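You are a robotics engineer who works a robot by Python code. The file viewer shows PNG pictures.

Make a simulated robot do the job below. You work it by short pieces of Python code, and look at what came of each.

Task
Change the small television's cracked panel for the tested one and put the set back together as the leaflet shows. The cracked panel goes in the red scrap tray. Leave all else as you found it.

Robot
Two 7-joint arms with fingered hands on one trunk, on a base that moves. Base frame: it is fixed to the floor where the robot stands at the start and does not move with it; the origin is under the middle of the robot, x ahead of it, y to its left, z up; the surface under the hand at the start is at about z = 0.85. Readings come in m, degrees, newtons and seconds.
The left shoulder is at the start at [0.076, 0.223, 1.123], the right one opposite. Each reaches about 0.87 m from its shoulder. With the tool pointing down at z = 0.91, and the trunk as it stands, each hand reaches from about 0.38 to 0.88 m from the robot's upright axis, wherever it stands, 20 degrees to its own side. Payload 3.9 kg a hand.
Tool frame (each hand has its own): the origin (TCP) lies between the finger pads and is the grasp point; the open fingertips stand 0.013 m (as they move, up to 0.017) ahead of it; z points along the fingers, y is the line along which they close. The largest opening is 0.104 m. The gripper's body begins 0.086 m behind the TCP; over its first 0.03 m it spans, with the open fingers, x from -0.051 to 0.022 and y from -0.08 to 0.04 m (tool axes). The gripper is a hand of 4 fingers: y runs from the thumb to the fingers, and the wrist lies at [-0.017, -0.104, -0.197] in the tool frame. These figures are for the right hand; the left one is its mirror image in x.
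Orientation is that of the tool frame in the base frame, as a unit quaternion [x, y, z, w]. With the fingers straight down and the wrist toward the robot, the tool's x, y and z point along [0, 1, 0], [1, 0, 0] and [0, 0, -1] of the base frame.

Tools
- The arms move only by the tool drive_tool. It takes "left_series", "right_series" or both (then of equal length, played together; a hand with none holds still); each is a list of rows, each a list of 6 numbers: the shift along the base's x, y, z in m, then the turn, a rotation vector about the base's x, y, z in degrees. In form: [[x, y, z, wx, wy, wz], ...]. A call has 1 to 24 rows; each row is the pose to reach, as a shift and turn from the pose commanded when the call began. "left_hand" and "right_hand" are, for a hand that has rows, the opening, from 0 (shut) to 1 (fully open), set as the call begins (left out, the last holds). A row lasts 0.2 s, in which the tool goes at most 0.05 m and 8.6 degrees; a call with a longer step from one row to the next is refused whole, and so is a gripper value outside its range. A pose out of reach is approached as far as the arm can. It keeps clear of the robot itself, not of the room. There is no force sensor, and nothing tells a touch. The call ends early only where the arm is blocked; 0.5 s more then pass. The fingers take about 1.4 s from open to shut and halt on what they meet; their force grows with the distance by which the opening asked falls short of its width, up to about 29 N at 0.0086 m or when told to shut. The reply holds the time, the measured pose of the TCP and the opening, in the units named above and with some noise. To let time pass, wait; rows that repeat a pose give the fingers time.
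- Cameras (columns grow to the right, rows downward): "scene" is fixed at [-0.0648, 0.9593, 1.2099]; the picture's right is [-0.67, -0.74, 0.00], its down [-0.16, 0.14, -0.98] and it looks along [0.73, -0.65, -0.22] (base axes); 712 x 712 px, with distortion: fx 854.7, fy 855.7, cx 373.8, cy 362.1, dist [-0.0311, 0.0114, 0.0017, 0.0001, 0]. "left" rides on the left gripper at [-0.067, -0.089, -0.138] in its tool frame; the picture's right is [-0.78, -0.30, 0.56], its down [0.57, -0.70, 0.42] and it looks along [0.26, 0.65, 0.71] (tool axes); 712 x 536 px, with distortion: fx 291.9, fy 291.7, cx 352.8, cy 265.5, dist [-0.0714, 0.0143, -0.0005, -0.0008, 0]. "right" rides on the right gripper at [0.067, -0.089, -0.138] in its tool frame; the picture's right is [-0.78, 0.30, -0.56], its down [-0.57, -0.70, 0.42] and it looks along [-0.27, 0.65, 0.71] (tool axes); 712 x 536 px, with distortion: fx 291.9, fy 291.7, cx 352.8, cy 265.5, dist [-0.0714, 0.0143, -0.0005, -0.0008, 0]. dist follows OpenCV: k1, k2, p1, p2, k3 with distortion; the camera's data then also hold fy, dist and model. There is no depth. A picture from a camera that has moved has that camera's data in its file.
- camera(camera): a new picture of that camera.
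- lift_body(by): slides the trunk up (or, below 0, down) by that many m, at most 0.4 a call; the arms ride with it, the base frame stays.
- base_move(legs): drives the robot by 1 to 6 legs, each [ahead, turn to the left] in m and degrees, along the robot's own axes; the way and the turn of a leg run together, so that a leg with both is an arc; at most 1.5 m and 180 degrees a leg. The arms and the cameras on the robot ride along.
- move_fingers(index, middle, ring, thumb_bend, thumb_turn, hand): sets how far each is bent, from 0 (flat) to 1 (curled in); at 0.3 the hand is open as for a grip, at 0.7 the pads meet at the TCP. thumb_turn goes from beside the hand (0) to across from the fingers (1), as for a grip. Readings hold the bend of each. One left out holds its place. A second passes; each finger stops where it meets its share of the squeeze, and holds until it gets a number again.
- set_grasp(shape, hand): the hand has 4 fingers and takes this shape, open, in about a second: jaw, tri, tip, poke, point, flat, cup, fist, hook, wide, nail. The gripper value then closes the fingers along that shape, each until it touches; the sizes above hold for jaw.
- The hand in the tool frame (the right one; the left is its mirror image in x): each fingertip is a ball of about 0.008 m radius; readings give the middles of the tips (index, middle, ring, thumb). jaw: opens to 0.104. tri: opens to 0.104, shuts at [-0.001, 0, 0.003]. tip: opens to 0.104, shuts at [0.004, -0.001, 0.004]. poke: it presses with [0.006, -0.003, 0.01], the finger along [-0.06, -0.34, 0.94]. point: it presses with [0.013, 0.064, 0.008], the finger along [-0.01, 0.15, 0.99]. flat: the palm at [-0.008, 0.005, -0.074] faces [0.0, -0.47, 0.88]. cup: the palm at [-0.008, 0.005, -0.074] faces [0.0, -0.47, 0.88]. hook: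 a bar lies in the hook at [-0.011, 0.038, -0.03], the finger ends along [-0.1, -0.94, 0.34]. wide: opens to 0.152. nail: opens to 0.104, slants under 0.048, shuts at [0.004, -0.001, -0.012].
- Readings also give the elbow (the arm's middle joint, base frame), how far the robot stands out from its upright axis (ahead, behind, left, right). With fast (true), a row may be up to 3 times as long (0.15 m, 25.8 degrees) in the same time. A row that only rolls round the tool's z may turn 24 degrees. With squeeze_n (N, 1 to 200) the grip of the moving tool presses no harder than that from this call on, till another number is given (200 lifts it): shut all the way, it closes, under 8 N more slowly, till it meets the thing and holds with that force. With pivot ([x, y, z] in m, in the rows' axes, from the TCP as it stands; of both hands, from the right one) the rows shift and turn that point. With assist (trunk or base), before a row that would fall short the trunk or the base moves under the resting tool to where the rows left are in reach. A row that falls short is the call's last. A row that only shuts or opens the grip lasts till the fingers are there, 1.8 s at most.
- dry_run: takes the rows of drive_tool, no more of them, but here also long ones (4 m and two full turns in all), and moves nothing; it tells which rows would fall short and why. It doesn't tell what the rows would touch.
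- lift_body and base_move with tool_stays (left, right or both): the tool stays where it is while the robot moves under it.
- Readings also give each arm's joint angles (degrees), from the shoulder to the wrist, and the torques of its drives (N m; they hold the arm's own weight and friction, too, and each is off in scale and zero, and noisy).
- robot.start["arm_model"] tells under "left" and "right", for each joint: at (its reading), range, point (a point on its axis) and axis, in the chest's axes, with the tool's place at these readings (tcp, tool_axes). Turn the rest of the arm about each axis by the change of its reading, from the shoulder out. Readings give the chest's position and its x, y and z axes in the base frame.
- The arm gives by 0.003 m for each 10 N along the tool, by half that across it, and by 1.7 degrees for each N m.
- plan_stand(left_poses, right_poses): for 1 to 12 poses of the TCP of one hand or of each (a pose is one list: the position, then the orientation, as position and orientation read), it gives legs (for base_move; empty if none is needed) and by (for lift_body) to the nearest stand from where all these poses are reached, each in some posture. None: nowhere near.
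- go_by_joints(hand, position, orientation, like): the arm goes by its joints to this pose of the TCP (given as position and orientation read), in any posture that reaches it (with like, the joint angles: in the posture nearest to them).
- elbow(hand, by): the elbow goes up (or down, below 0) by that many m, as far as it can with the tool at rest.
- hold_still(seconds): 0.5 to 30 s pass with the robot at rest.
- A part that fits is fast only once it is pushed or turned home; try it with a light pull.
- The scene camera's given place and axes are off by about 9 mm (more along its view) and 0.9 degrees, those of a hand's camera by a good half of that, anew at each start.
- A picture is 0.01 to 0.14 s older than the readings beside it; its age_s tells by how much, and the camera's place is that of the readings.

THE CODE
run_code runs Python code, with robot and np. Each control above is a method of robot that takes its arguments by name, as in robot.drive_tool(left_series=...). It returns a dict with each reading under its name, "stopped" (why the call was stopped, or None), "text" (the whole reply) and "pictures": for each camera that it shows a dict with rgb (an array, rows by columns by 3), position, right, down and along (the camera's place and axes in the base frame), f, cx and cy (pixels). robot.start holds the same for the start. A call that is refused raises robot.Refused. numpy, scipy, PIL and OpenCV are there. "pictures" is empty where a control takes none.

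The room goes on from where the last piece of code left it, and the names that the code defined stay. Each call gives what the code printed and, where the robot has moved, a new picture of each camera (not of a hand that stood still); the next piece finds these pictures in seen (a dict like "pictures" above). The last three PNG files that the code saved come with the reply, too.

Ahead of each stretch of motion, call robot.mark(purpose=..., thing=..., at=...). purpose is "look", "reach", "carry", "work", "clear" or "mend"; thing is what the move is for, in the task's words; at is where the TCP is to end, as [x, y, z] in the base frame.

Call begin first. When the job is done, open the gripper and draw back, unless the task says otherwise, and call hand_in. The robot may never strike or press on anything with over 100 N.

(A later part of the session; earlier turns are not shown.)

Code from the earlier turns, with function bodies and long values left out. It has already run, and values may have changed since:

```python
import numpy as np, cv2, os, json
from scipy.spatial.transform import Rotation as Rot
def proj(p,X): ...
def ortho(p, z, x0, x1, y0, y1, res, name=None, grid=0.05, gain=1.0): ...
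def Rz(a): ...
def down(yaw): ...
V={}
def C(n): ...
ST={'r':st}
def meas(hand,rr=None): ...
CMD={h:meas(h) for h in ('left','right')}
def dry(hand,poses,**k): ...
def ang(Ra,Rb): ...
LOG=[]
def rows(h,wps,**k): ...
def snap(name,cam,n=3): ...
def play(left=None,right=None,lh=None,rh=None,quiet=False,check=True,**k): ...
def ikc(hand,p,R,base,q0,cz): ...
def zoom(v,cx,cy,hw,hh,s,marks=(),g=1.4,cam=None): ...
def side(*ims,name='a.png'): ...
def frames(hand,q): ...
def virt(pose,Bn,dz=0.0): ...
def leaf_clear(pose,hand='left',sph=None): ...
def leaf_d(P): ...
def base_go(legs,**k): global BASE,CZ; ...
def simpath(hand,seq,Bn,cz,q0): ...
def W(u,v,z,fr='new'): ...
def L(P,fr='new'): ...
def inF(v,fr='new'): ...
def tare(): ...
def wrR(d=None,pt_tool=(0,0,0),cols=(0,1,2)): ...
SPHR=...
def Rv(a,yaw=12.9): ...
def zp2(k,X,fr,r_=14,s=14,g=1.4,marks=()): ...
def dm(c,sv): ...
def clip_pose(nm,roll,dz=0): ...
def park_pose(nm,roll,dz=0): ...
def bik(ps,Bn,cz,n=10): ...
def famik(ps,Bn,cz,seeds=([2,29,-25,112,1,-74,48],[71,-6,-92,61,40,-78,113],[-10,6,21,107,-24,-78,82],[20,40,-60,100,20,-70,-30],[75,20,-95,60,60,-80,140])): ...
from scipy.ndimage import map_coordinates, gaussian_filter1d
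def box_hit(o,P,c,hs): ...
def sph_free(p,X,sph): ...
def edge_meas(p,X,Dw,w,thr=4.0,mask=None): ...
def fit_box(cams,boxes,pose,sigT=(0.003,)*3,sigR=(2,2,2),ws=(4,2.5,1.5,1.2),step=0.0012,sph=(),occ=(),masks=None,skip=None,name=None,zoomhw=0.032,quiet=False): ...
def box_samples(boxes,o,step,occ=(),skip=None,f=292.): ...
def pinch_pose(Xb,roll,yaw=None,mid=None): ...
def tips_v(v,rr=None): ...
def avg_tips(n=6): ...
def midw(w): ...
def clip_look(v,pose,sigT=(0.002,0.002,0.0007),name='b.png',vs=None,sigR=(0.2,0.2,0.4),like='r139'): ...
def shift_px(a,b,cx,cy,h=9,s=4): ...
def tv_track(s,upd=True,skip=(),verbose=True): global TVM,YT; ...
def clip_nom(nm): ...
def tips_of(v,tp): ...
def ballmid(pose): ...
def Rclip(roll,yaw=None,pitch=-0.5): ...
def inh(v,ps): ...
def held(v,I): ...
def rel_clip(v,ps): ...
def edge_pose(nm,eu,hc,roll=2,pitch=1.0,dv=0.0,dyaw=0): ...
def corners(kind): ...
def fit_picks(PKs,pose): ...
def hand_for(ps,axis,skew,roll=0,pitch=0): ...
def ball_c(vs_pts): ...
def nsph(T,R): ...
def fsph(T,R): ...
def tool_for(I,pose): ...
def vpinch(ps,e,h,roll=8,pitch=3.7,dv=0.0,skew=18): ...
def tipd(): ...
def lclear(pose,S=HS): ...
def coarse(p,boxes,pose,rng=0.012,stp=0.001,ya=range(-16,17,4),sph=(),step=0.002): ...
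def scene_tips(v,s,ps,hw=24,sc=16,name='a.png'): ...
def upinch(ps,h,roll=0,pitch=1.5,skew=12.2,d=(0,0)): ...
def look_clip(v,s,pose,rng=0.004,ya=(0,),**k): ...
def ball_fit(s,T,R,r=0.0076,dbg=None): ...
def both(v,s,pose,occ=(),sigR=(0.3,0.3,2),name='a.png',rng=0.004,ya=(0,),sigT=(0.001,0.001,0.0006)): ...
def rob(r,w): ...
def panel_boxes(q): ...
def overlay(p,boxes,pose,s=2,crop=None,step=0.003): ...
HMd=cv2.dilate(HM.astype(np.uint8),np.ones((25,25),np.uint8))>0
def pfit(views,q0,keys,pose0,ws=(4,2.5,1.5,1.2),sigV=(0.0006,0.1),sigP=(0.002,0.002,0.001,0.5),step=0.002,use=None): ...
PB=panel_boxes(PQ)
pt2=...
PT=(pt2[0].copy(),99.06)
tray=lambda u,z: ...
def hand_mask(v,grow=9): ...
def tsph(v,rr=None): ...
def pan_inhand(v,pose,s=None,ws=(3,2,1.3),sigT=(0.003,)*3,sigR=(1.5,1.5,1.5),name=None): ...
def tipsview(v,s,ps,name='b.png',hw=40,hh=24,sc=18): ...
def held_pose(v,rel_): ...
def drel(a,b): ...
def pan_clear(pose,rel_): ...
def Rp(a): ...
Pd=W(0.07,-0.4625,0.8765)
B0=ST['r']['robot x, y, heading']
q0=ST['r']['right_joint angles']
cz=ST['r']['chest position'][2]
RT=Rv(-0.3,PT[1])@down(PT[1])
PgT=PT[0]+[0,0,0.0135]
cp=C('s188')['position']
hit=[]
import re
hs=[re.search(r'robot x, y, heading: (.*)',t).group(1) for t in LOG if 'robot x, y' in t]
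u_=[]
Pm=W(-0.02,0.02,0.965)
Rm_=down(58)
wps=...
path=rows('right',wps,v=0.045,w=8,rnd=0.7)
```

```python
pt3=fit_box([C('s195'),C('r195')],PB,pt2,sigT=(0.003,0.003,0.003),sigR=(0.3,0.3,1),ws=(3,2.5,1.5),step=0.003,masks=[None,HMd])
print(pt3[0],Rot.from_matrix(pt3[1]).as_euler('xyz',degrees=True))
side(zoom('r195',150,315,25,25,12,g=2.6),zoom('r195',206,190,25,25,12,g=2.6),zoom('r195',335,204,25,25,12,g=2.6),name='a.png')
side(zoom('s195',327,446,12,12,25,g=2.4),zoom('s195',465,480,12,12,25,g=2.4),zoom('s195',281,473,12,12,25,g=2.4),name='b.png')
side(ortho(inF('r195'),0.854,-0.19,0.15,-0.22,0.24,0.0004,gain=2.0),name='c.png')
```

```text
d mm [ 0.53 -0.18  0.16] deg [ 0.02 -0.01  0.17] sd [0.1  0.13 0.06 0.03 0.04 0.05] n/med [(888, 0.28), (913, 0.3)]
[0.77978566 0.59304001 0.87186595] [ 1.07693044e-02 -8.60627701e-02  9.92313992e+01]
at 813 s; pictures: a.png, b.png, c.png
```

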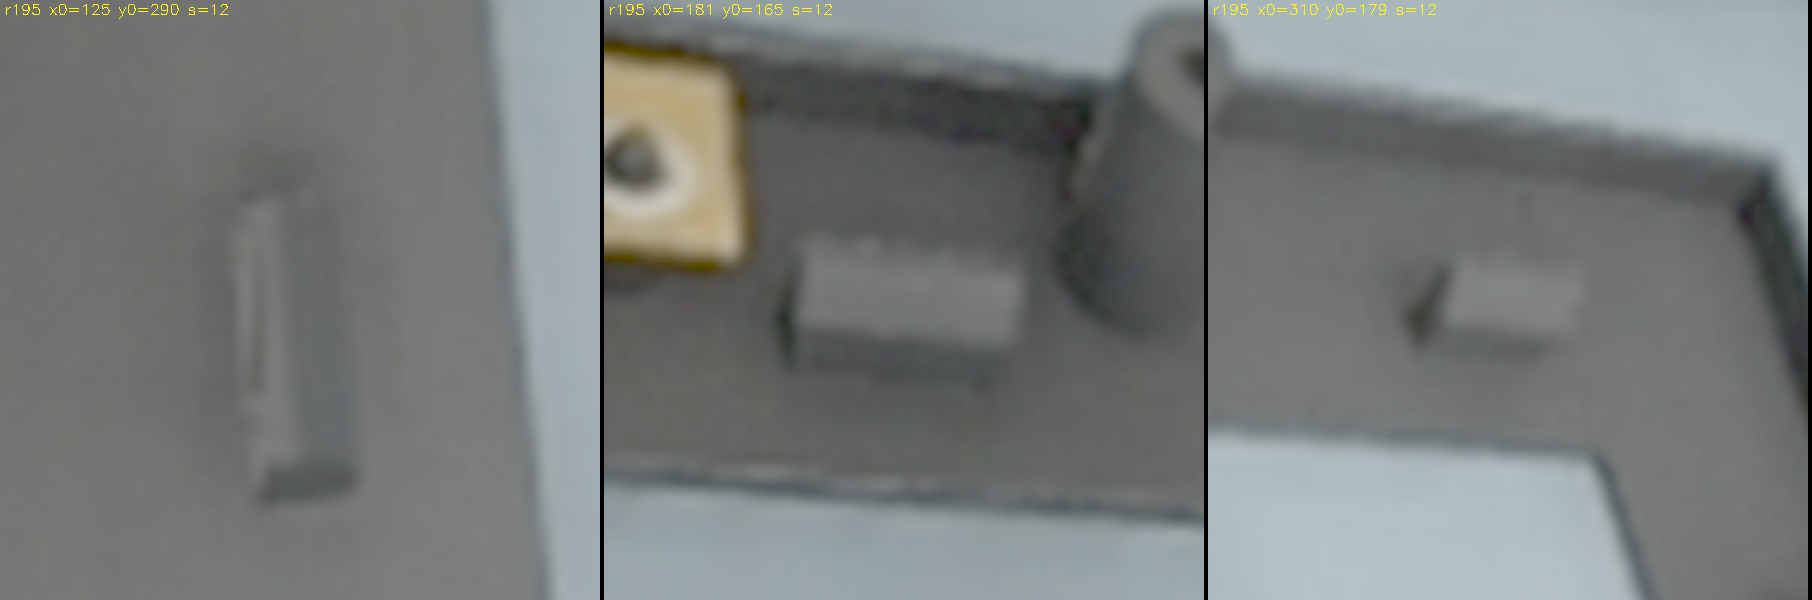

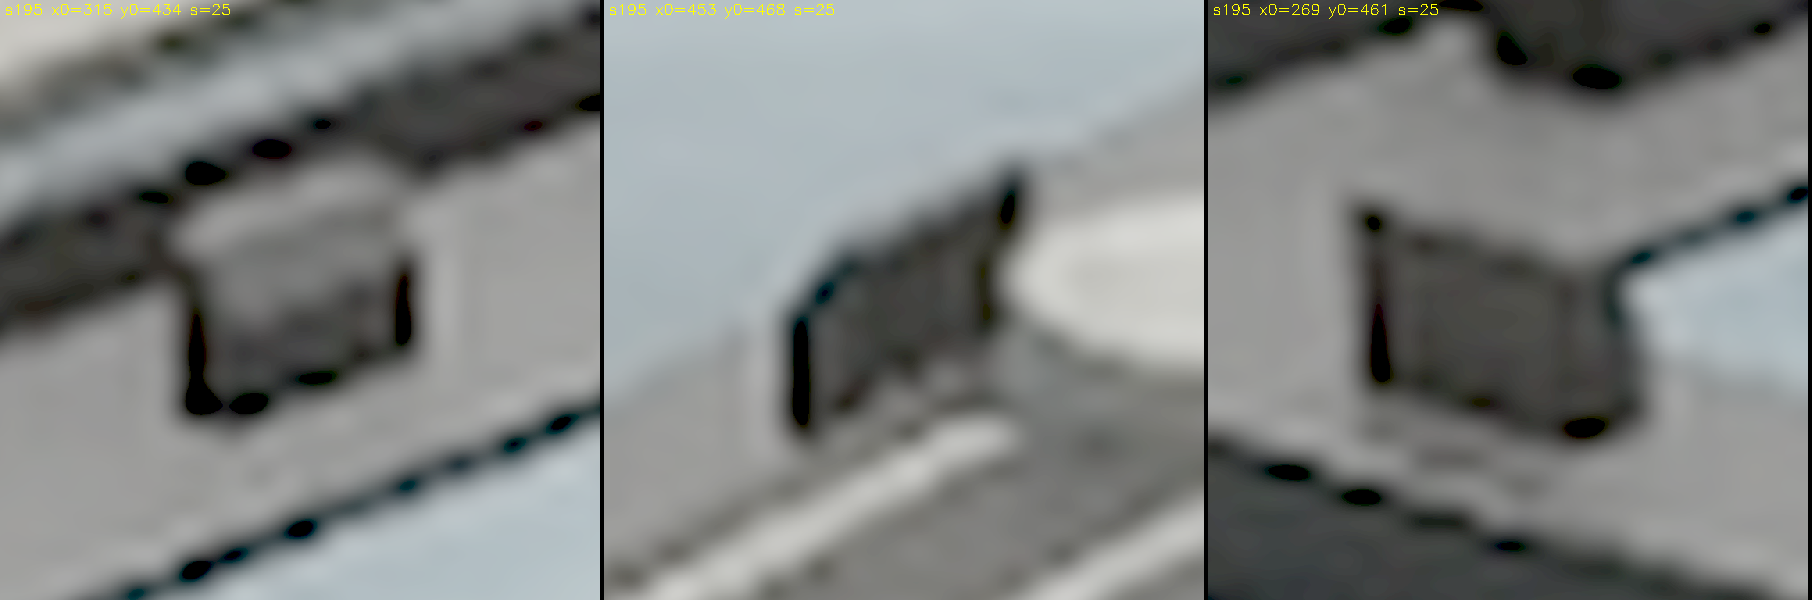

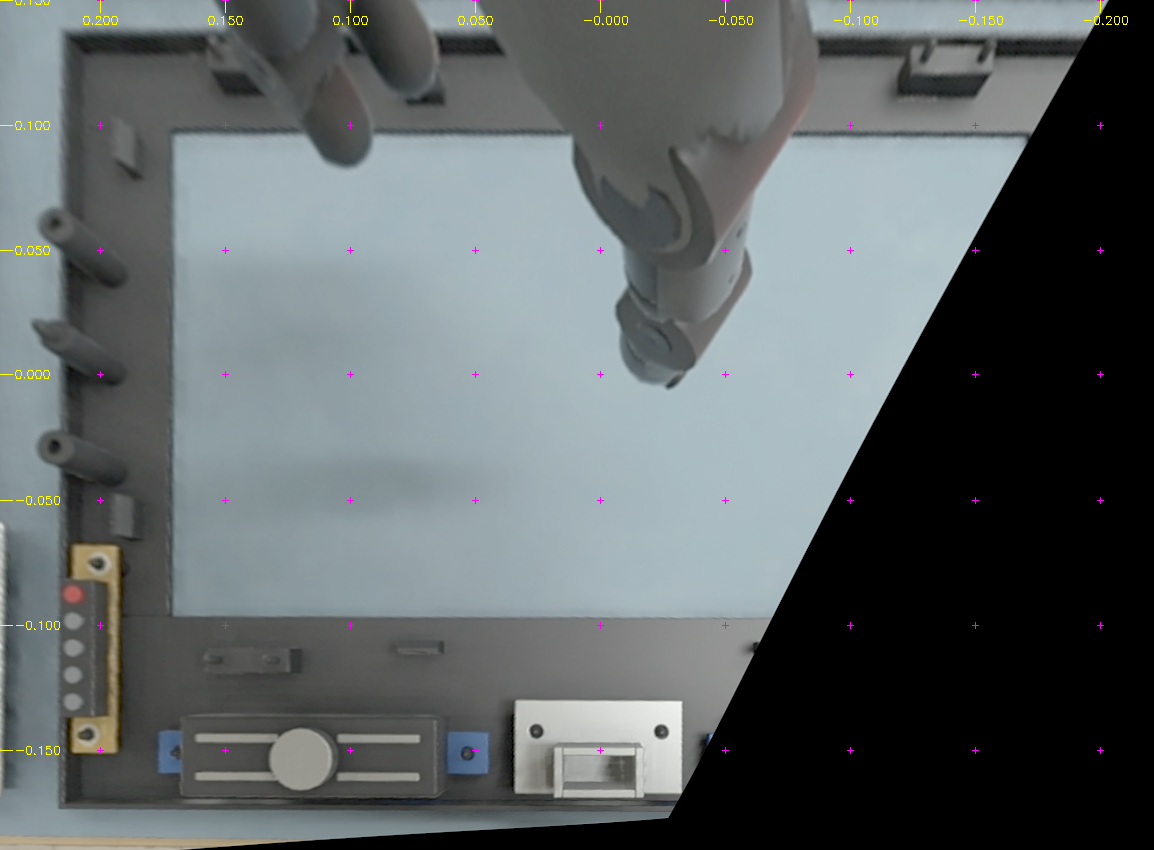

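```python
PT=(pt3[0].copy(),99.2)
RT=Rv(-0.3,PT[1])@down(PT[1]-0.1); PgT=PT[0]+[0,0,0.0135]
Bn=[B0[0],B0[1],58.0]
print(dry('right',[virt(p,Bn) for p in [(PgT+[-0.1,-0.06,0.07],down(94)),(PgT+[0,0,0.04],RT),(PgT,RT)]]))
robot.mark(purpose='reach',thing='tested panel',at=[round(float(x),4) for x in PgT])
base_go([[0,30.7]])
print(CMD['right'][0],meas('right')[0],CMD['left'][0],meas('left')[0],ST['r']['robot x, y, heading'])
snap('r196','right',2); snap('s196','scene',3)
```

```text
every row is in reach
right fingertips at the last pose, as now bent (base frame): [[0.909, 0.239, 0.882], [0.93, 0.231, 0.882], [0.929, 0.178, 0.939], [0.888, 0.156, 0.882]]
base [ 0.117  0.171 58.3  ] stopped None t 815.3
left moved [-384.1   23.    -0.4] 31.05
right moved [-9.73e+01  2.82e+02  1.00e-01] 31.2
[0.5726 0.489  0.9651] [0.5726 0.489  0.9651] [-0.0325  0.8715  1.3024] [-0.0325  0.8715  1.3024] [0.117, 0.171, 58.3]
at 815 s; pictures: scene, right, left
```

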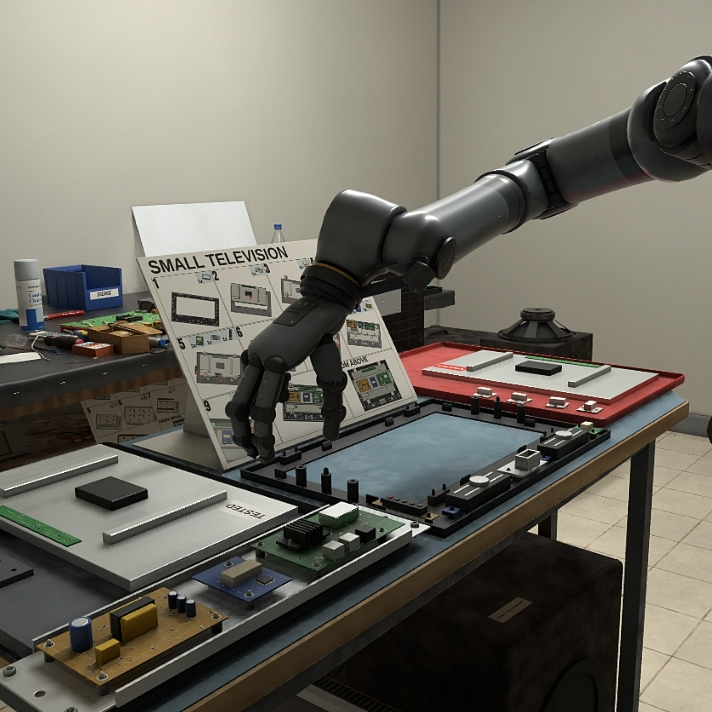

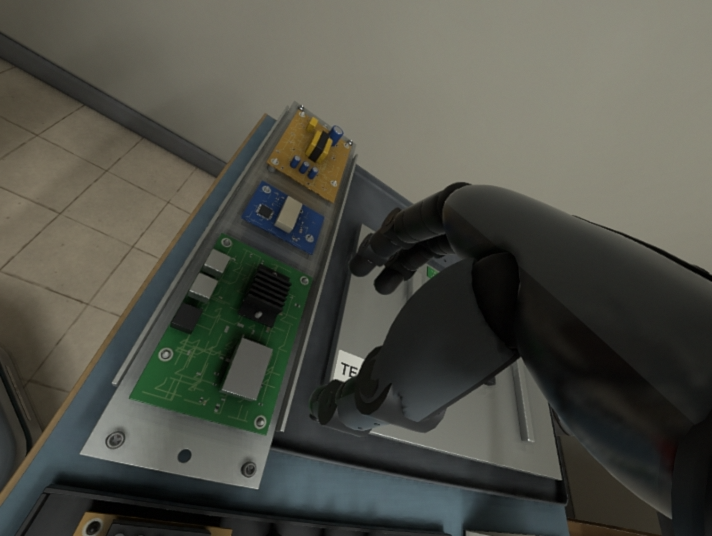

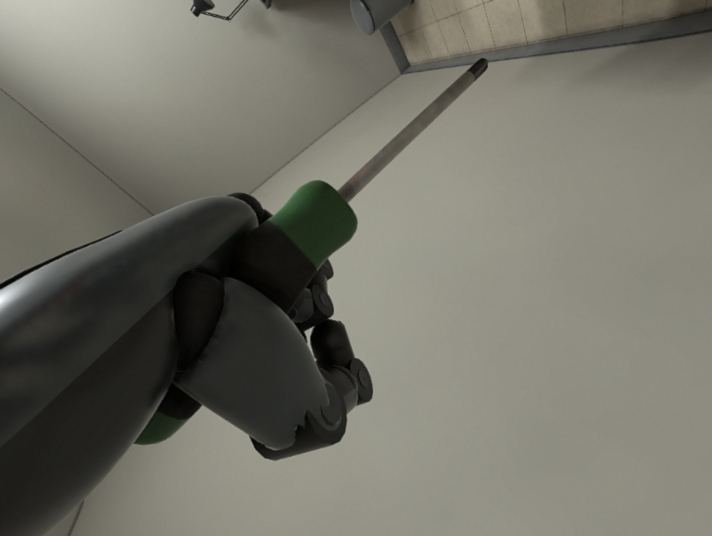

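```python
B1=ST['r']['robot x, y, heading']; q1_=ST['r']['right_joint angles']; cz=ST['r']['chest position'][2]
RT=Rv(-0.6,PT[1])@down(PT[1]-0.1); PgT=PT[0]+[0,0,0.0137]
wps=[(PgT+[-0.07,-0.03,0.06],down(96)),(PgT+[-0.003,-0.001,0.035],RT,0.03),(PgT+[0,0,0.012],RT,0.015),(PgT,RT,0.006)]
path=rows('right',wps,v=0.04,rnd=0.7)
def arm_leaf(path,B,cz,q):
    out=[]; q=np.array(q,float)
    for p,R in path:
        e,q=ikc('right',p,R,B,q,cz); fr,_,_=frames('right',q); w=lambda P: Rz(B[2])@P+[B[0],B[1],cz]
        el,wr_=w(fr[3][0]),w(fr[5][0]); out.append(min(leaf_d(el+(wr_-el)*t) for t in np.linspace(0,1,9))-0.055)
    return np.round(out,3)
print(len(path),np.round([leaf_clear(p,'right',SPHR) for p in path],3),arm_leaf(path,B1,cz,q1_),SPHR)
```

```text
12 [0.229 0.196 0.166 0.138 0.116 0.099 0.085 0.071 0.065 0.062 0.06  0.059] [0.264 0.229 0.194 0.16  0.129 0.103 0.079 0.065 0.059 0.056 0.055 0.054] {'wrist': (array([ 0.017, -0.104, -0.197]), 0.05), 'cam': (array([-0.067, -0.089, -0.138]), 0.035), 'palm': (array([ 0.01,  0.  , -0.09]), 0.05), 'fing': (array([ 0.012,  0.07 , -0.005]), 0.035), 'thumb': (array([ 0.   , -0.07 , -0.005]), 0.02)}
at 815 s; pictures: none, as the robot has not moved
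```

```python
play(right=path,rh=0.60)
print(ST['r']['right_fingertips'],ST['r']['right_bend'])
snap('r197','right',3); snap('s197','scene',4); tare()
psT=(PT[0],Rz(PT[1]))
a,relT=pan_inhand('r197',psT,name='a.png'); print(a[0]-psT[0],Rot.from_matrix(a[1]).as_euler('xyz',degrees=True))
tipsview('r197','s197',a,hw=60,hh=35,sc=13)
```

```text
right p [0.7795 0.5915 0.8867] err mm [-0.3 -1.5  1.1] deg [-0.15  0.17  0.08] w 0.0624 q [48.1, 46.8, -41.3, 52.5, 90.1, -53.1, -43.5] tq [18.08, 9.99, 7.18, 2.3, -0.46, 0.51, 0.02]
t 818.7 stopped None chest [0.1158, 0.1729, 1.2692]
[[0.0106, 0.037, 0.0038], [-0.011, 0.0396, 0.0042], [-0.0301, -0.0069, -0.0537], [-0.0001, -0.039, 0.0033]] [0.46, 0.46, 0.95, 0.46, 1.0]
d mm [-0.23  0.29  0.67] deg [-0.22  0.27 -0.14] sd [0.1  0.07 0.07 0.03 0.08 0.06] n/med [(460, 0.21)]
panel in set [153.1 381.7 872.5] [-0.22  0.27 89.35] tips on panel [[35.5, 8.9, 10.8], [38.1, -12.7, 10.3], [-40.5, -2.1, 10.3]]
[-0.00025095 -0.0002742   0.00067091] [-0.21969905  0.26839549 99.05758899]
at 819 s; pictures: scene, right, a.png, b.png
```

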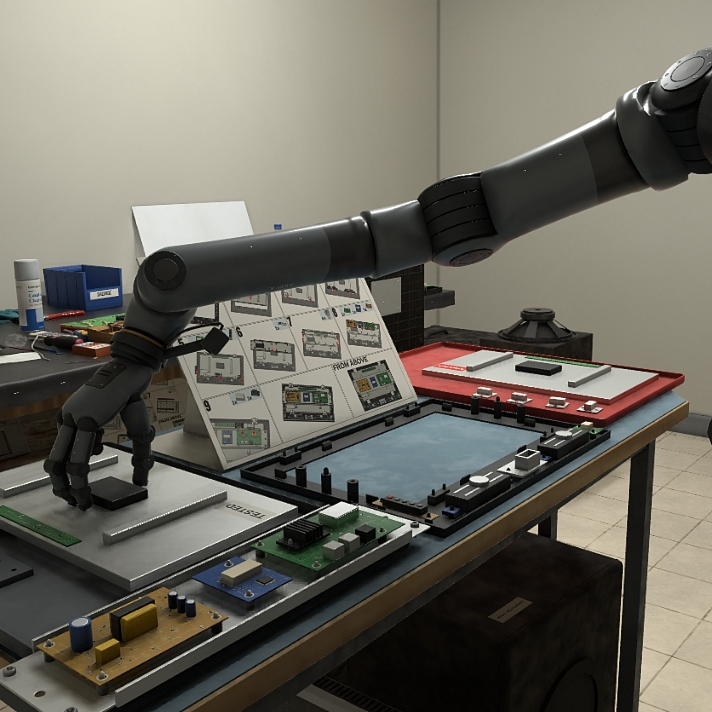

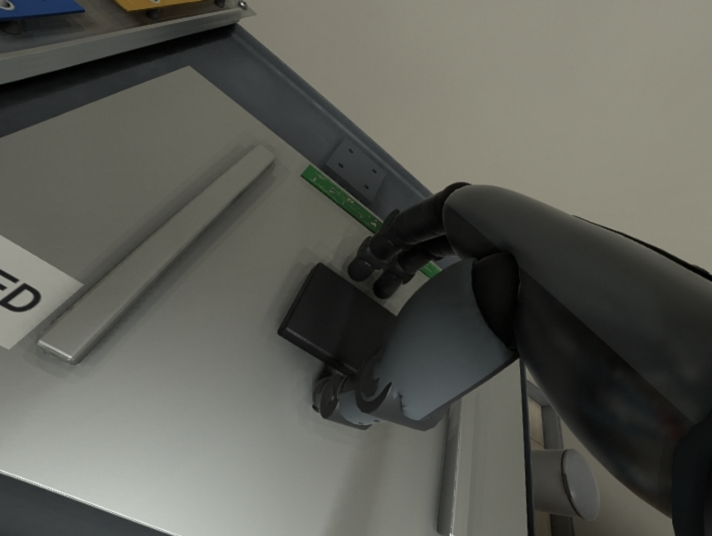

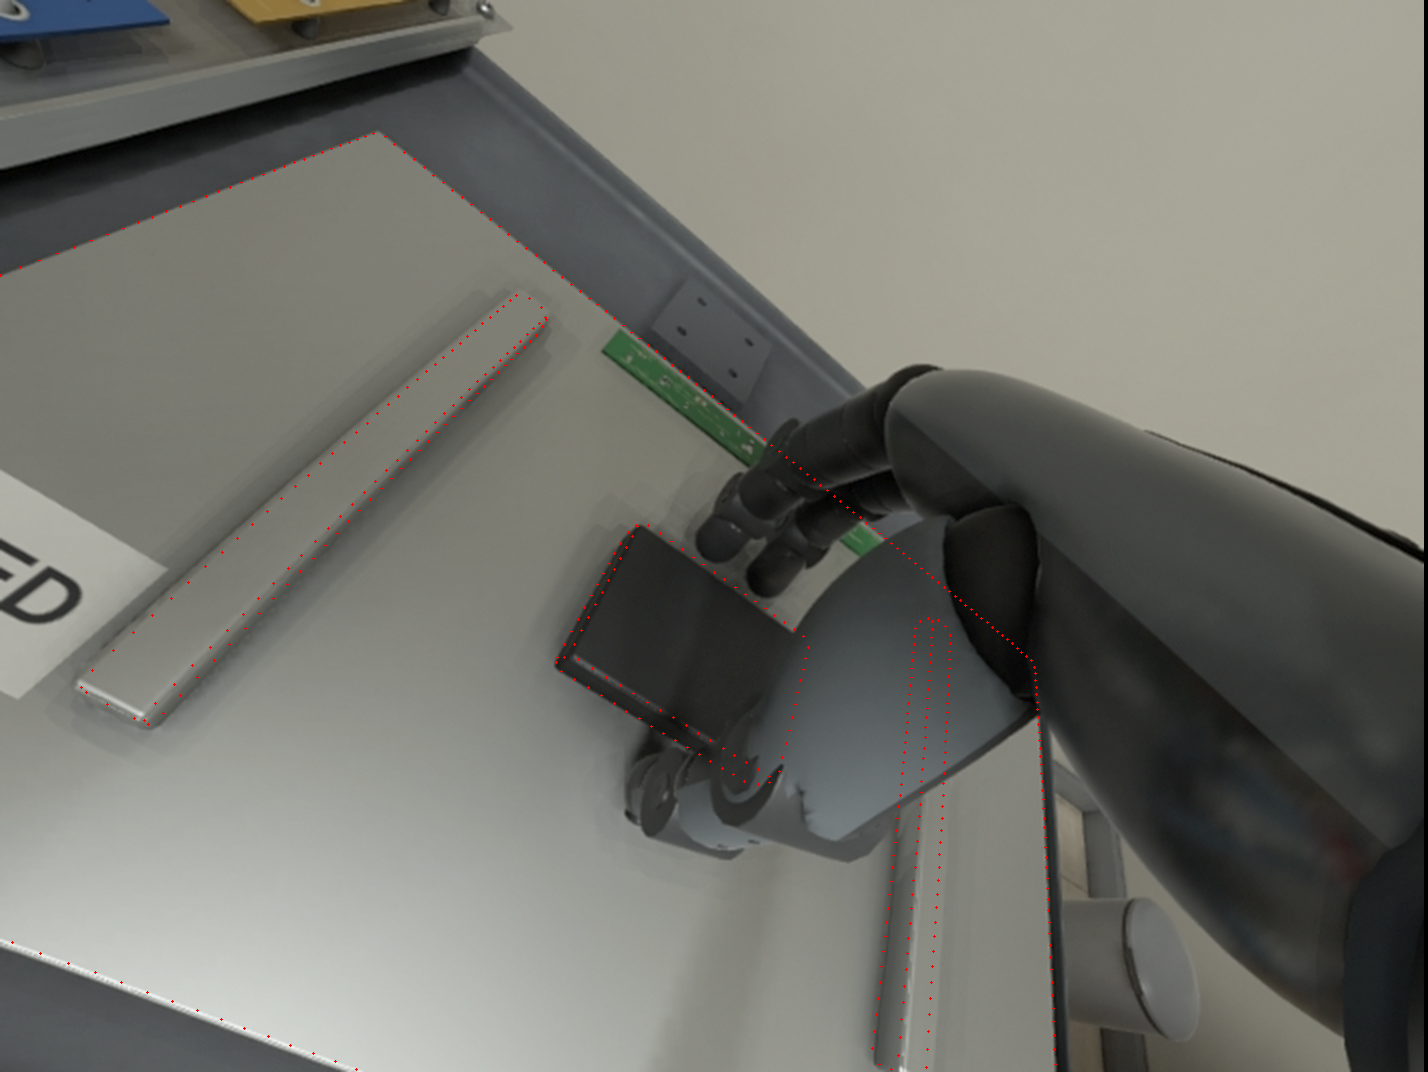

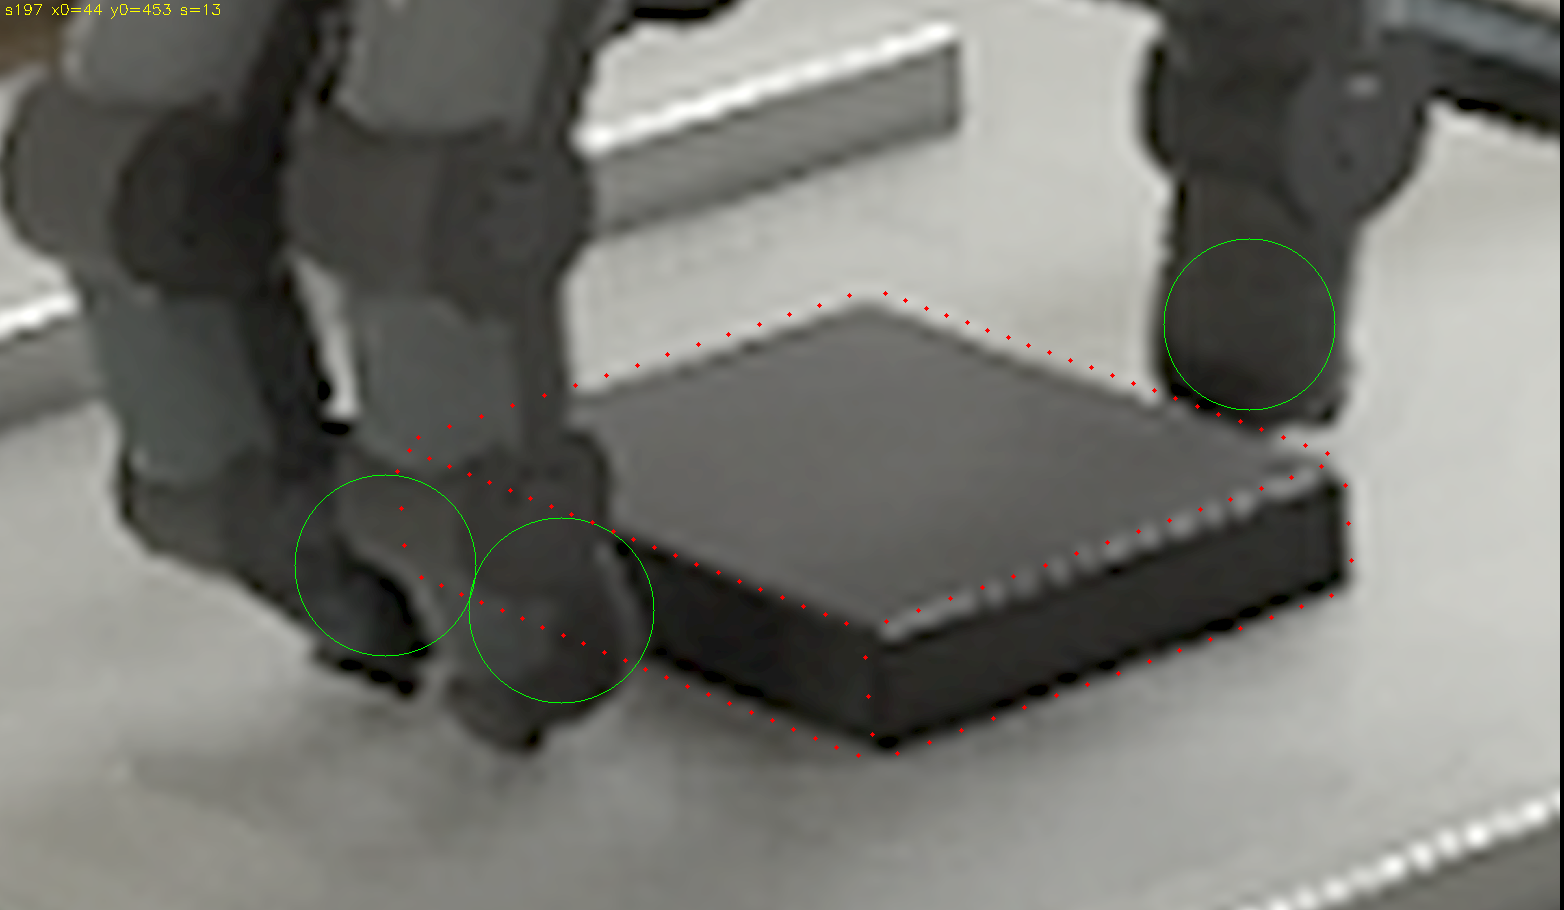

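```python
RT=Rv(0.0,PT[1])@down(PT[1]-0.15); PgT=PT[0]+[-0.0005,0.0003,0.0135]
play(right=[(PgT,RT)],quiet=True)
play(right=[(PgT,RT)]*3,rh=0.0)
print(ST['r']['right_fingertips'],ST['r']['right_bend'],np.round(wrR(),1))
snap('r198','right',3); snap('s198','scene',4)
a,relT=pan_inhand('r198',psT); print(a[0]-psT[0],Rot.from_matrix(a[1]).as_euler('xyz',degrees=True))
tipsview('r198','s198',a,hw=60,hh=35,sc=13)
```

```text
right p [0.7797 0.5929 0.8859] err mm [ 0.4 -0.4  0.5] deg [ 0.13 -0.22  0.24] w 0.0379 q [48.3, 46.7, -41.7, 52.7, 89.5, -53.0, -43.0] tq [17.47, 11.09, 6.82, 2.14, -0.68, 0.35, -0.05]
t 821.0 stopped None chest [0.1156, 0.173, 1.2692]
[[0.0085, 0.0278, 0.0048], [-0.0105, 0.0283, 0.0042], [-0.0303, -0.0062, -0.0616], [-0.0005, -0.03, 0.0025]] [0.54, 0.54, 1.0, 0.6, 1.0] [-0.5  1.2  0.   0.   0.   0. ]
d mm [-0.16  0.34  0.57] deg [-0.29  0.09 -0.16] sd [0.08 0.07 0.07 0.03 0.08 0.05] n/med [(467, 0.17)]
panel in set [153.  381.8 872.4] [-0.29  0.09 89.33] tips on panel [[27.8, 7.1, 9.2], [28.4, -11.9, 9.8], [-30.0, -2.2, 11.3]]
[-0.00031051 -0.00021354  0.00056967] [-2.88751943e-01  9.23599550e-02  9.90372046e+01]
at 821 s; pictures: scene, right, b.png
```

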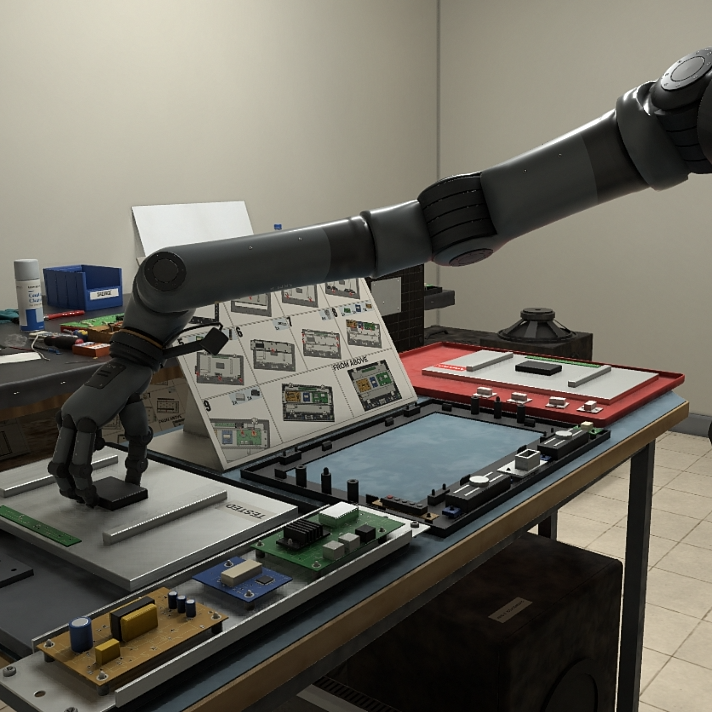

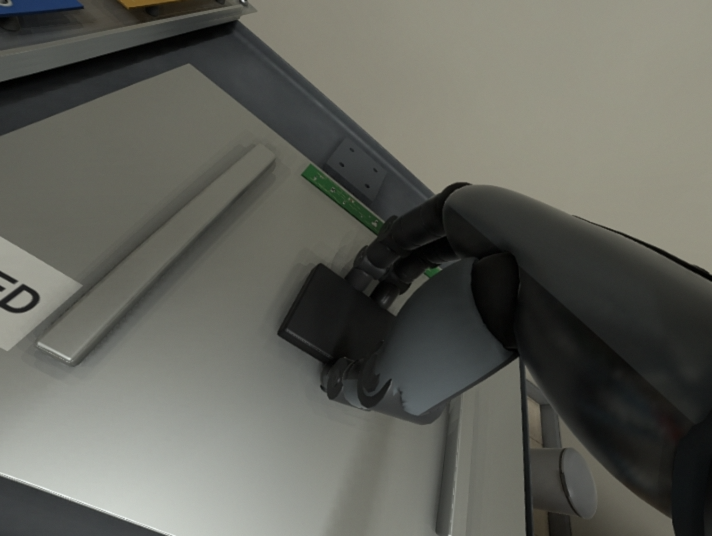

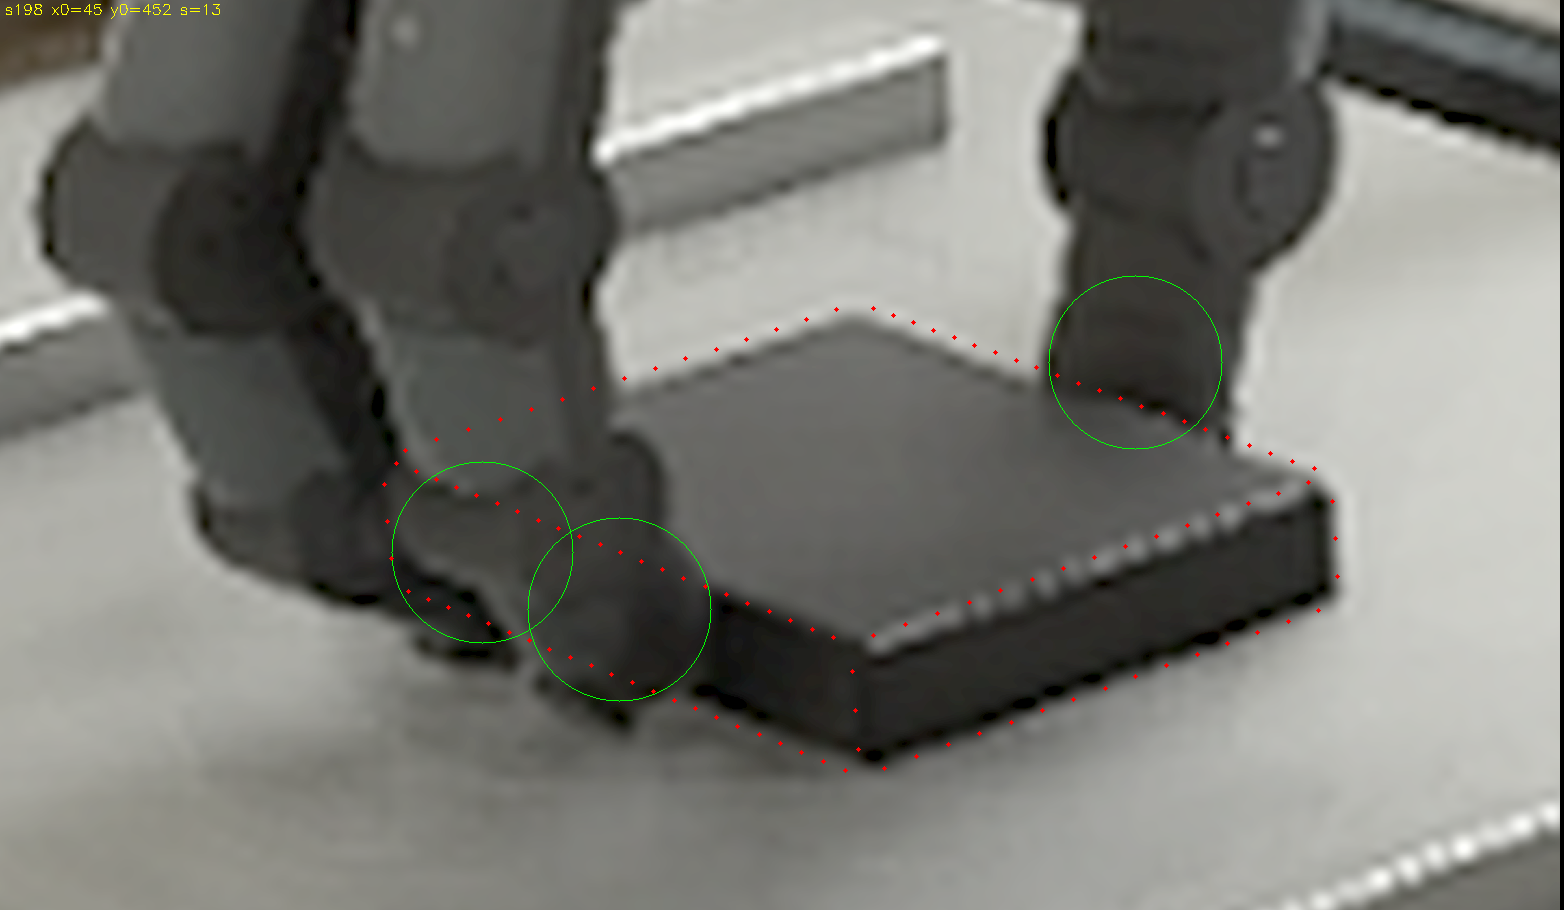

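```python
def edge_off(v,p0,p1,w=3,n=25):
    g=V[v]['rgb'].astype(np.float32).mean(2); p0,p1=np.array(p0,float),np.array(p1,float); t=(p1-p0)/np.linalg.norm(p1-p0); nn=np.array([-t[1],t[0]])
    s=np.arange(-w,w+.01,0.1); G=(p0+(p1-p0)*np.linspace(0,1,n)[:,None])[:,None,:]+nn*s[None,:,None]
    pr=cv2.remap(g,G[...,0].astype(np.float32),G[...,1].astype(np.float32),cv2.INTER_CUBIC).mean(0); d=np.abs(gaussian_filter1d(pr,4,order=1)); i=d.argmax(); k=slice(max(i-8,0),i+9)
    return round(float((s[k]*d[k]**2).sum()/(d[k]**2).sum()),2)
E_={'blk far':((326,270),(340,279)),'blk near':((286,342),(305,355)),'blk left':((314,274),(288,322)),'pan left':((170,74),(40,124)),'pan far':((205,78),(290,152)),'pan near':((20,483),(130,523)),'pan right':((523,400),(529,520)),'strip':((306,179),(350,214))}
for v in['r191','r192','r193','r194','r197','r198']: print(v,{k:edge_off(v,*e,w=6 if 'pan' in k else 4) for k,e in E_.items()})
side(*[zoom(v,335,335,65,65,3.6,g=2.2) for v in['r191','r192','r194','r198']],name='a.png')
```

```text
r191 {'blk far': -1.39, 'blk near': -0.0, 'blk left': 1.06, 'pan left': -0.69, 'pan far': -3.68, 'pan near': 2.3, 'pan right': 0.37, 'strip': 1.4}
r192 {'blk far': -1.32, 'blk near': 0.08, 'blk left': 0.97, 'pan left': 0.28, 'pan far': -4.18, 'pan near': 1.78, 'pan right': 1.9, 'strip': 1.2}
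r193 {'blk far': -1.3, 'blk near': 3.1, 'blk left': 0.78, 'pan left': -0.91, 'pan far': -3.21, 'pan near': -1.2, 'pan right': 3.19, 'strip': 1.1}
r194 {'blk far': -1.1, 'blk near': 3.07, 'blk left': 0.69, 'pan left': -3.71, 'pan far': -2.88, 'pan near': -1.09, 'pan right': 0.91, 'strip': 2.04}
r197 {'blk far': -3.04, 'blk near': -2.86, 'blk left': 2.09, 'pan left': 1.99, 'pan far': -3.88, 'pan near': -3.12, 'pan right': 1.97, 'strip': 0.84}
r198 {'blk far': -2.71, 'blk near': -1.98, 'blk left': 1.62, 'pan left': 3.91, 'pan far': -4.83, 'pan near': -1.02, 'pan right': 3.09, 'strip': 0.19}
at 821 s; pictures: a.png
```

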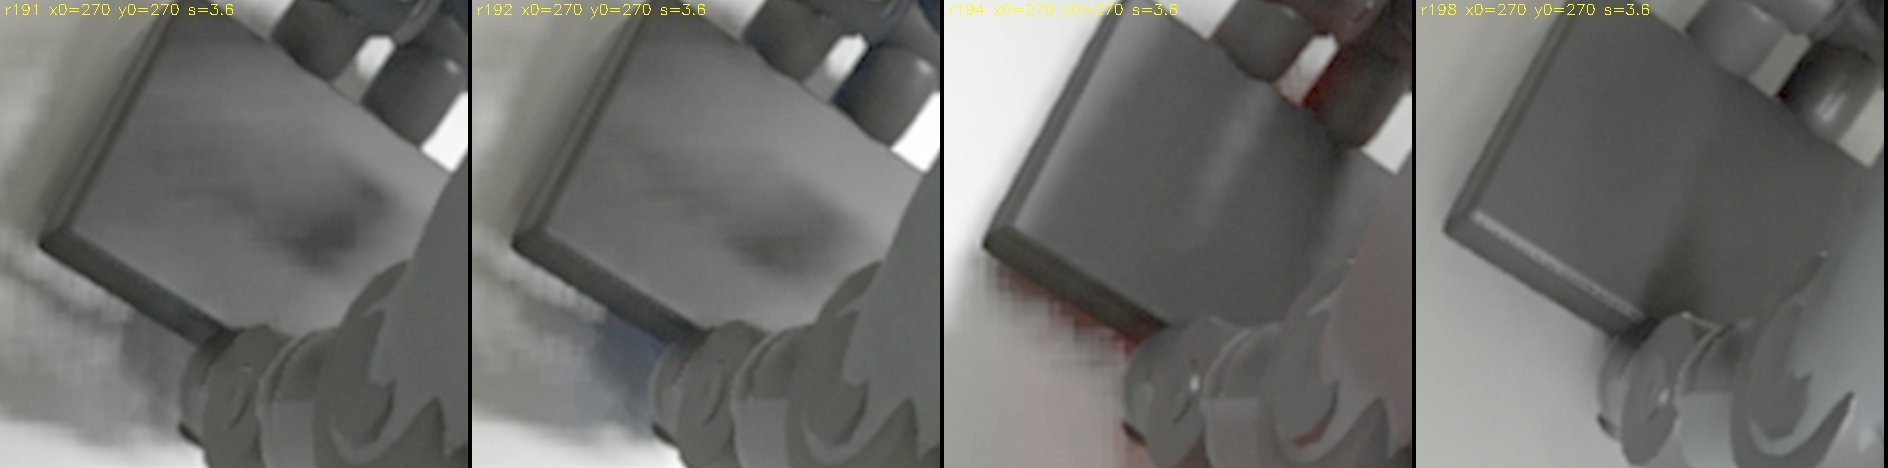

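```python
relT0=relT; tare()
robot.mark(purpose='carry',thing='tested panel',at=[round(float(x),4) for x in W(0,0,0.8765)])
play(right=rows('right',[(PgT+[0,0,0.016],RT)],n=5))
print(ST['r']['right_fingertips'],ST['r']['right_bend'],np.round(wrR(),1))
snap('r199','right',2); snap('s199','scene',2)
a,relT1=pan_inhand('r199',held_pose('r199',relT0),ws=(6,4,2,1.3),sigR=(3,3,2)); drel(relT0,relT1)
print({k:edge_off('r199',*e,w=6 if 'pan' in k else 4) for k,e in E_.items()})
B1=ST['r']['robot x, y, heading']
Ppre=Rz(31)@(W(-0.008,0,0.945)-[B1[0],B1[1],0])+[B1[0],B1[1],0]
Rq=lambda y: Rz(y-PT[1])@RT
wps=[(PgT+[-0.004,0,0.045],RT,0.016),(W(0.11,0.385,0.947),Rq(98),0.025),(W(0.01,0.38,0.947),Rq(86)),(W(-0.04,0.34,0.947),Rq(62)),(Ppre,Rq(YT+31))]
path=rows('right',wps,v=0.03,w=5.5,rnd=1.0)
for p in path: print(np.round(L(p[0]),3),round(ang(p[1],RT)),np.round(pan_clear(p,relT1),3),round(leaf_clear(p,'right',SPHR),3))
print(dry('right',path)); print(simpath('right',[CMD['right']]+[w[:2] for w in wps],B1,cz,ST['r']['right_joint angles']))
print(min(pan_clear((Rz(-a_)@(Ppre-[B1[0],B1[1],0])+[B1[0],B1[1],0],Rz(-a_)@path[-1][1]),relT1)[0] for a_ in range(0,36,2)))
```

```text
right p [0.7794 0.5933 0.9007] err mm [ 0.1 -0.  -0.7] deg [ 0.13 -0.22  0.24] w 0.0366 q [48.2, 48.4, -41.4, 55.6, 88.9, -53.9, -40.7] tq [22.51, 10.39, 9.92, 2.85, -0.37, 0.84, 0.02]
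t 823.2 stopped None chest [0.1171, 0.1729, 1.2703]
[[0.0085, 0.0278, 0.0048], [-0.0105, 0.0283, 0.0042], [-0.0296, -0.0044, -0.0643], [-0.0005, -0.03, 0.0025]] [0.54, 0.54, 1.0, 0.6, 1.0] [ 0.6 -1.  -6.1  0.   0.   0. ]
d mm [0.09 0.48 0.32] deg [ 0.87  0.82 -0.04] sd [0.09 0.08 0.09 0.05 0.09 0.06] n/med [(480, 0.33)]
panel in set [152.3 383.3 887. ] [ 0.67  0.96 89.22] tips on panel [[27.5, 6.8, 9.1], [28.1, -12.2, 10.0], [-30.2, -2.5, 10.6]]
in-hand change mm [ 0.48  0.1  -0.32] deg [0.82 0.88 0.04]
{'blk far': -2.39, 'blk near': -1.52, 'blk left': 1.55, 'pan left': 5.56, 'pan far': -4.85, 'pan near': 0.49, 'pan right': 5.49, 'strip': 0.34}
[0.152 0.383 0.91 ] 0 [0.062 0.882] 0.071
[0.147 0.383 0.924] 0 [0.063 0.896] 0.08
[0.134 0.384 0.936] 0 [0.063 0.908] 0.096
[0.111 0.384 0.943] 1 [0.062 0.915] 0.112
[0.085 0.384 0.947] 4 [0.054 0.919] 0.131
[0.057 0.382 0.947] 8 [0.04  0.919] 0.154
[0.029 0.38  0.947] 11 [0.026 0.919] 0.177
[0.009 0.376 0.947] 15 [0.037 0.919] 0.196
[-0.005  0.368  0.947] 20 [0.054 0.919] 0.21
[-0.016  0.359  0.947] 26 [0.064 0.919] 0.218
[-0.027  0.351  0.947] 31 [0.072 0.919] 0.218
[-0.036  0.342  0.947] 36 [0.073 0.919] 0.211
[-0.041  0.332  0.947] 41 [0.067 0.919] 0.201
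[-0.044  0.323  0.946] 47 [0.055 0.918] 0.19
[-0.046  0.313  0.946] 52 [0.042 0.918] 0.18
[-0.048  0.305  0.945] 56 [0.044 0.917] 0.171
[-0.048  0.301  0.945] 58 [0.047 0.917] 0.167
every row is in reach
right fingertips at the last pose, as now bent (base frame): [[0.611, 0.505, 0.941], [0.624, 0.49, 0.941], [0.611, 0.454, 1.009], [0.573, 0.461, 0.942]]
(16, [[49, 48, -41, 55, 88, -54, -41], [48, 51, -40, 61, 87, -56, -36], [43, 56, -40, 77, 82, -54, -23], [29, 61, -39, 105, 55, -53, 16], [19, 62, -39, 122, 29, -65, 55], [14, 61, -39, 127, 18, -79, 76]])
0.03747696398858849
at 823 s; pictures: scene, right
```

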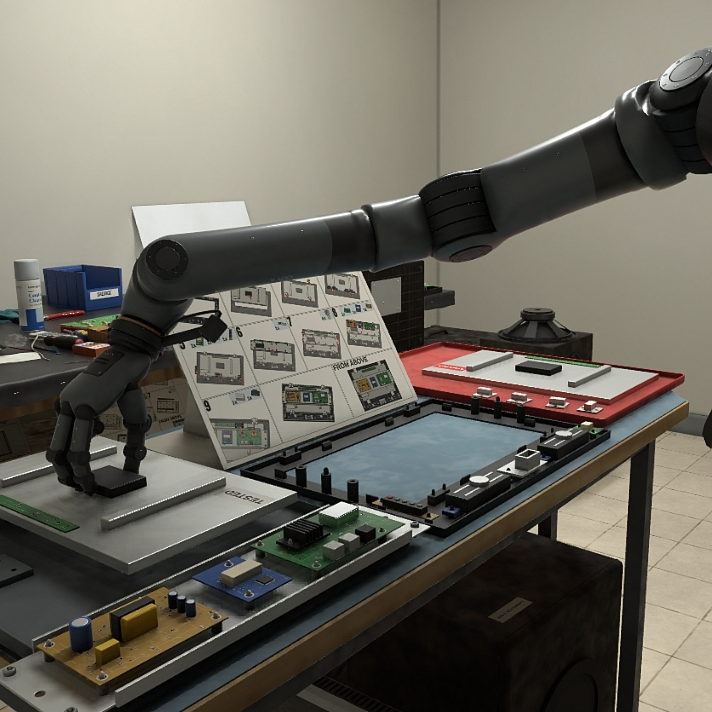

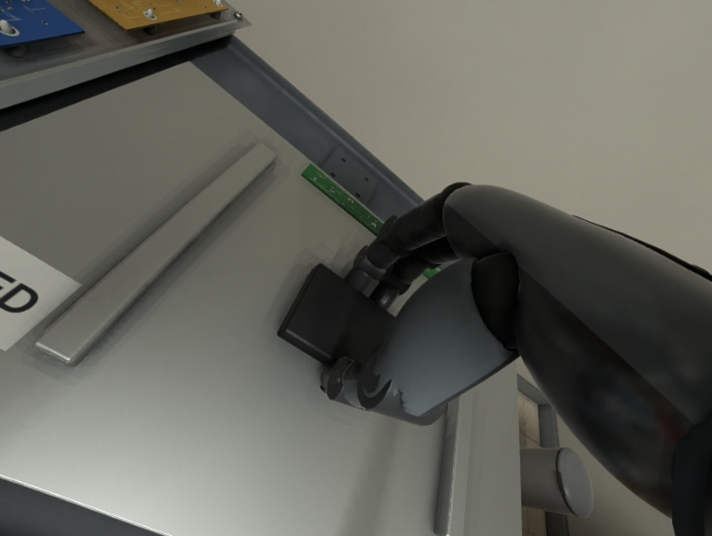

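```python
wps=[(PgT+[-0.004,0,0.045],RT,0.016),(W(0.11,0.388,0.947),Rq(99),0.025),(W(0.01,0.388,0.947),Rq(90)),(W(-0.045,0.35,0.947),Rq(66)),(Ppre,Rq(YT+31))]
path=rows('right',wps,v=0.032,w=6,rnd=1.0)
cl=[pan_clear(p,relT1)[0] for p in path]; print(len(path),np.round(cl,3)); assert min(cl)>0.03
play(right=path)
snap('r200','right',1)
a,relT2=pan_inhand('r200',held_pose('r200',relT1),ws=(6,4,2,1.3),sigR=(3,3,2)); drel(relT0,relT2)
print({k:edge_off('r200',*e,w=6 if 'pan' in k else 4) for k,e in E_.items()})
```

```text
17 [0.062 0.063 0.064 0.065 0.062 0.053 0.041 0.039 0.056 0.07  0.08  0.081
 0.075 0.06  0.045 0.044 0.047]
right p [0.5952 0.48   0.9451] err mm [0.7 0.7 0.1] deg [ 0.15  0.06 -0.1 ] w 0.0366 q [14.7, 63.7, -40.6, 127.8, 19.1, -77.8, 78.1] tq [12.81, 7.22, 11.36, 4.85, -2.41, 0.36, 0.08]
t 826.9 stopped None chest [0.1169, 0.1729, 1.2704]
d mm [ 0.    0.47 -0.88] deg [-0.57 -0.43 -0.06] sd [0.1  0.08 0.1  0.05 0.1  0.06] n/med [(470, 0.27)]
panel in set [-48.6 303.7 929.7] [ 0.35  0.53 30.5 ] tips on panel [[27.6, 6.3, 9.9], [28.2, -12.7, 10.6], [-30.2, -3.1, 11.7]]
in-hand change mm [0.96 0.09 0.55] deg [0.39 0.31 0.09]
{'blk far': -1.62, 'blk near': -0.49, 'blk left': 1.29, 'pan left': 4.78, 'pan far': -3.32, 'pan near': -1.09, 'pan right': 5.19, 'strip': 1.07}
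at 827 s; pictures: scene, right
```

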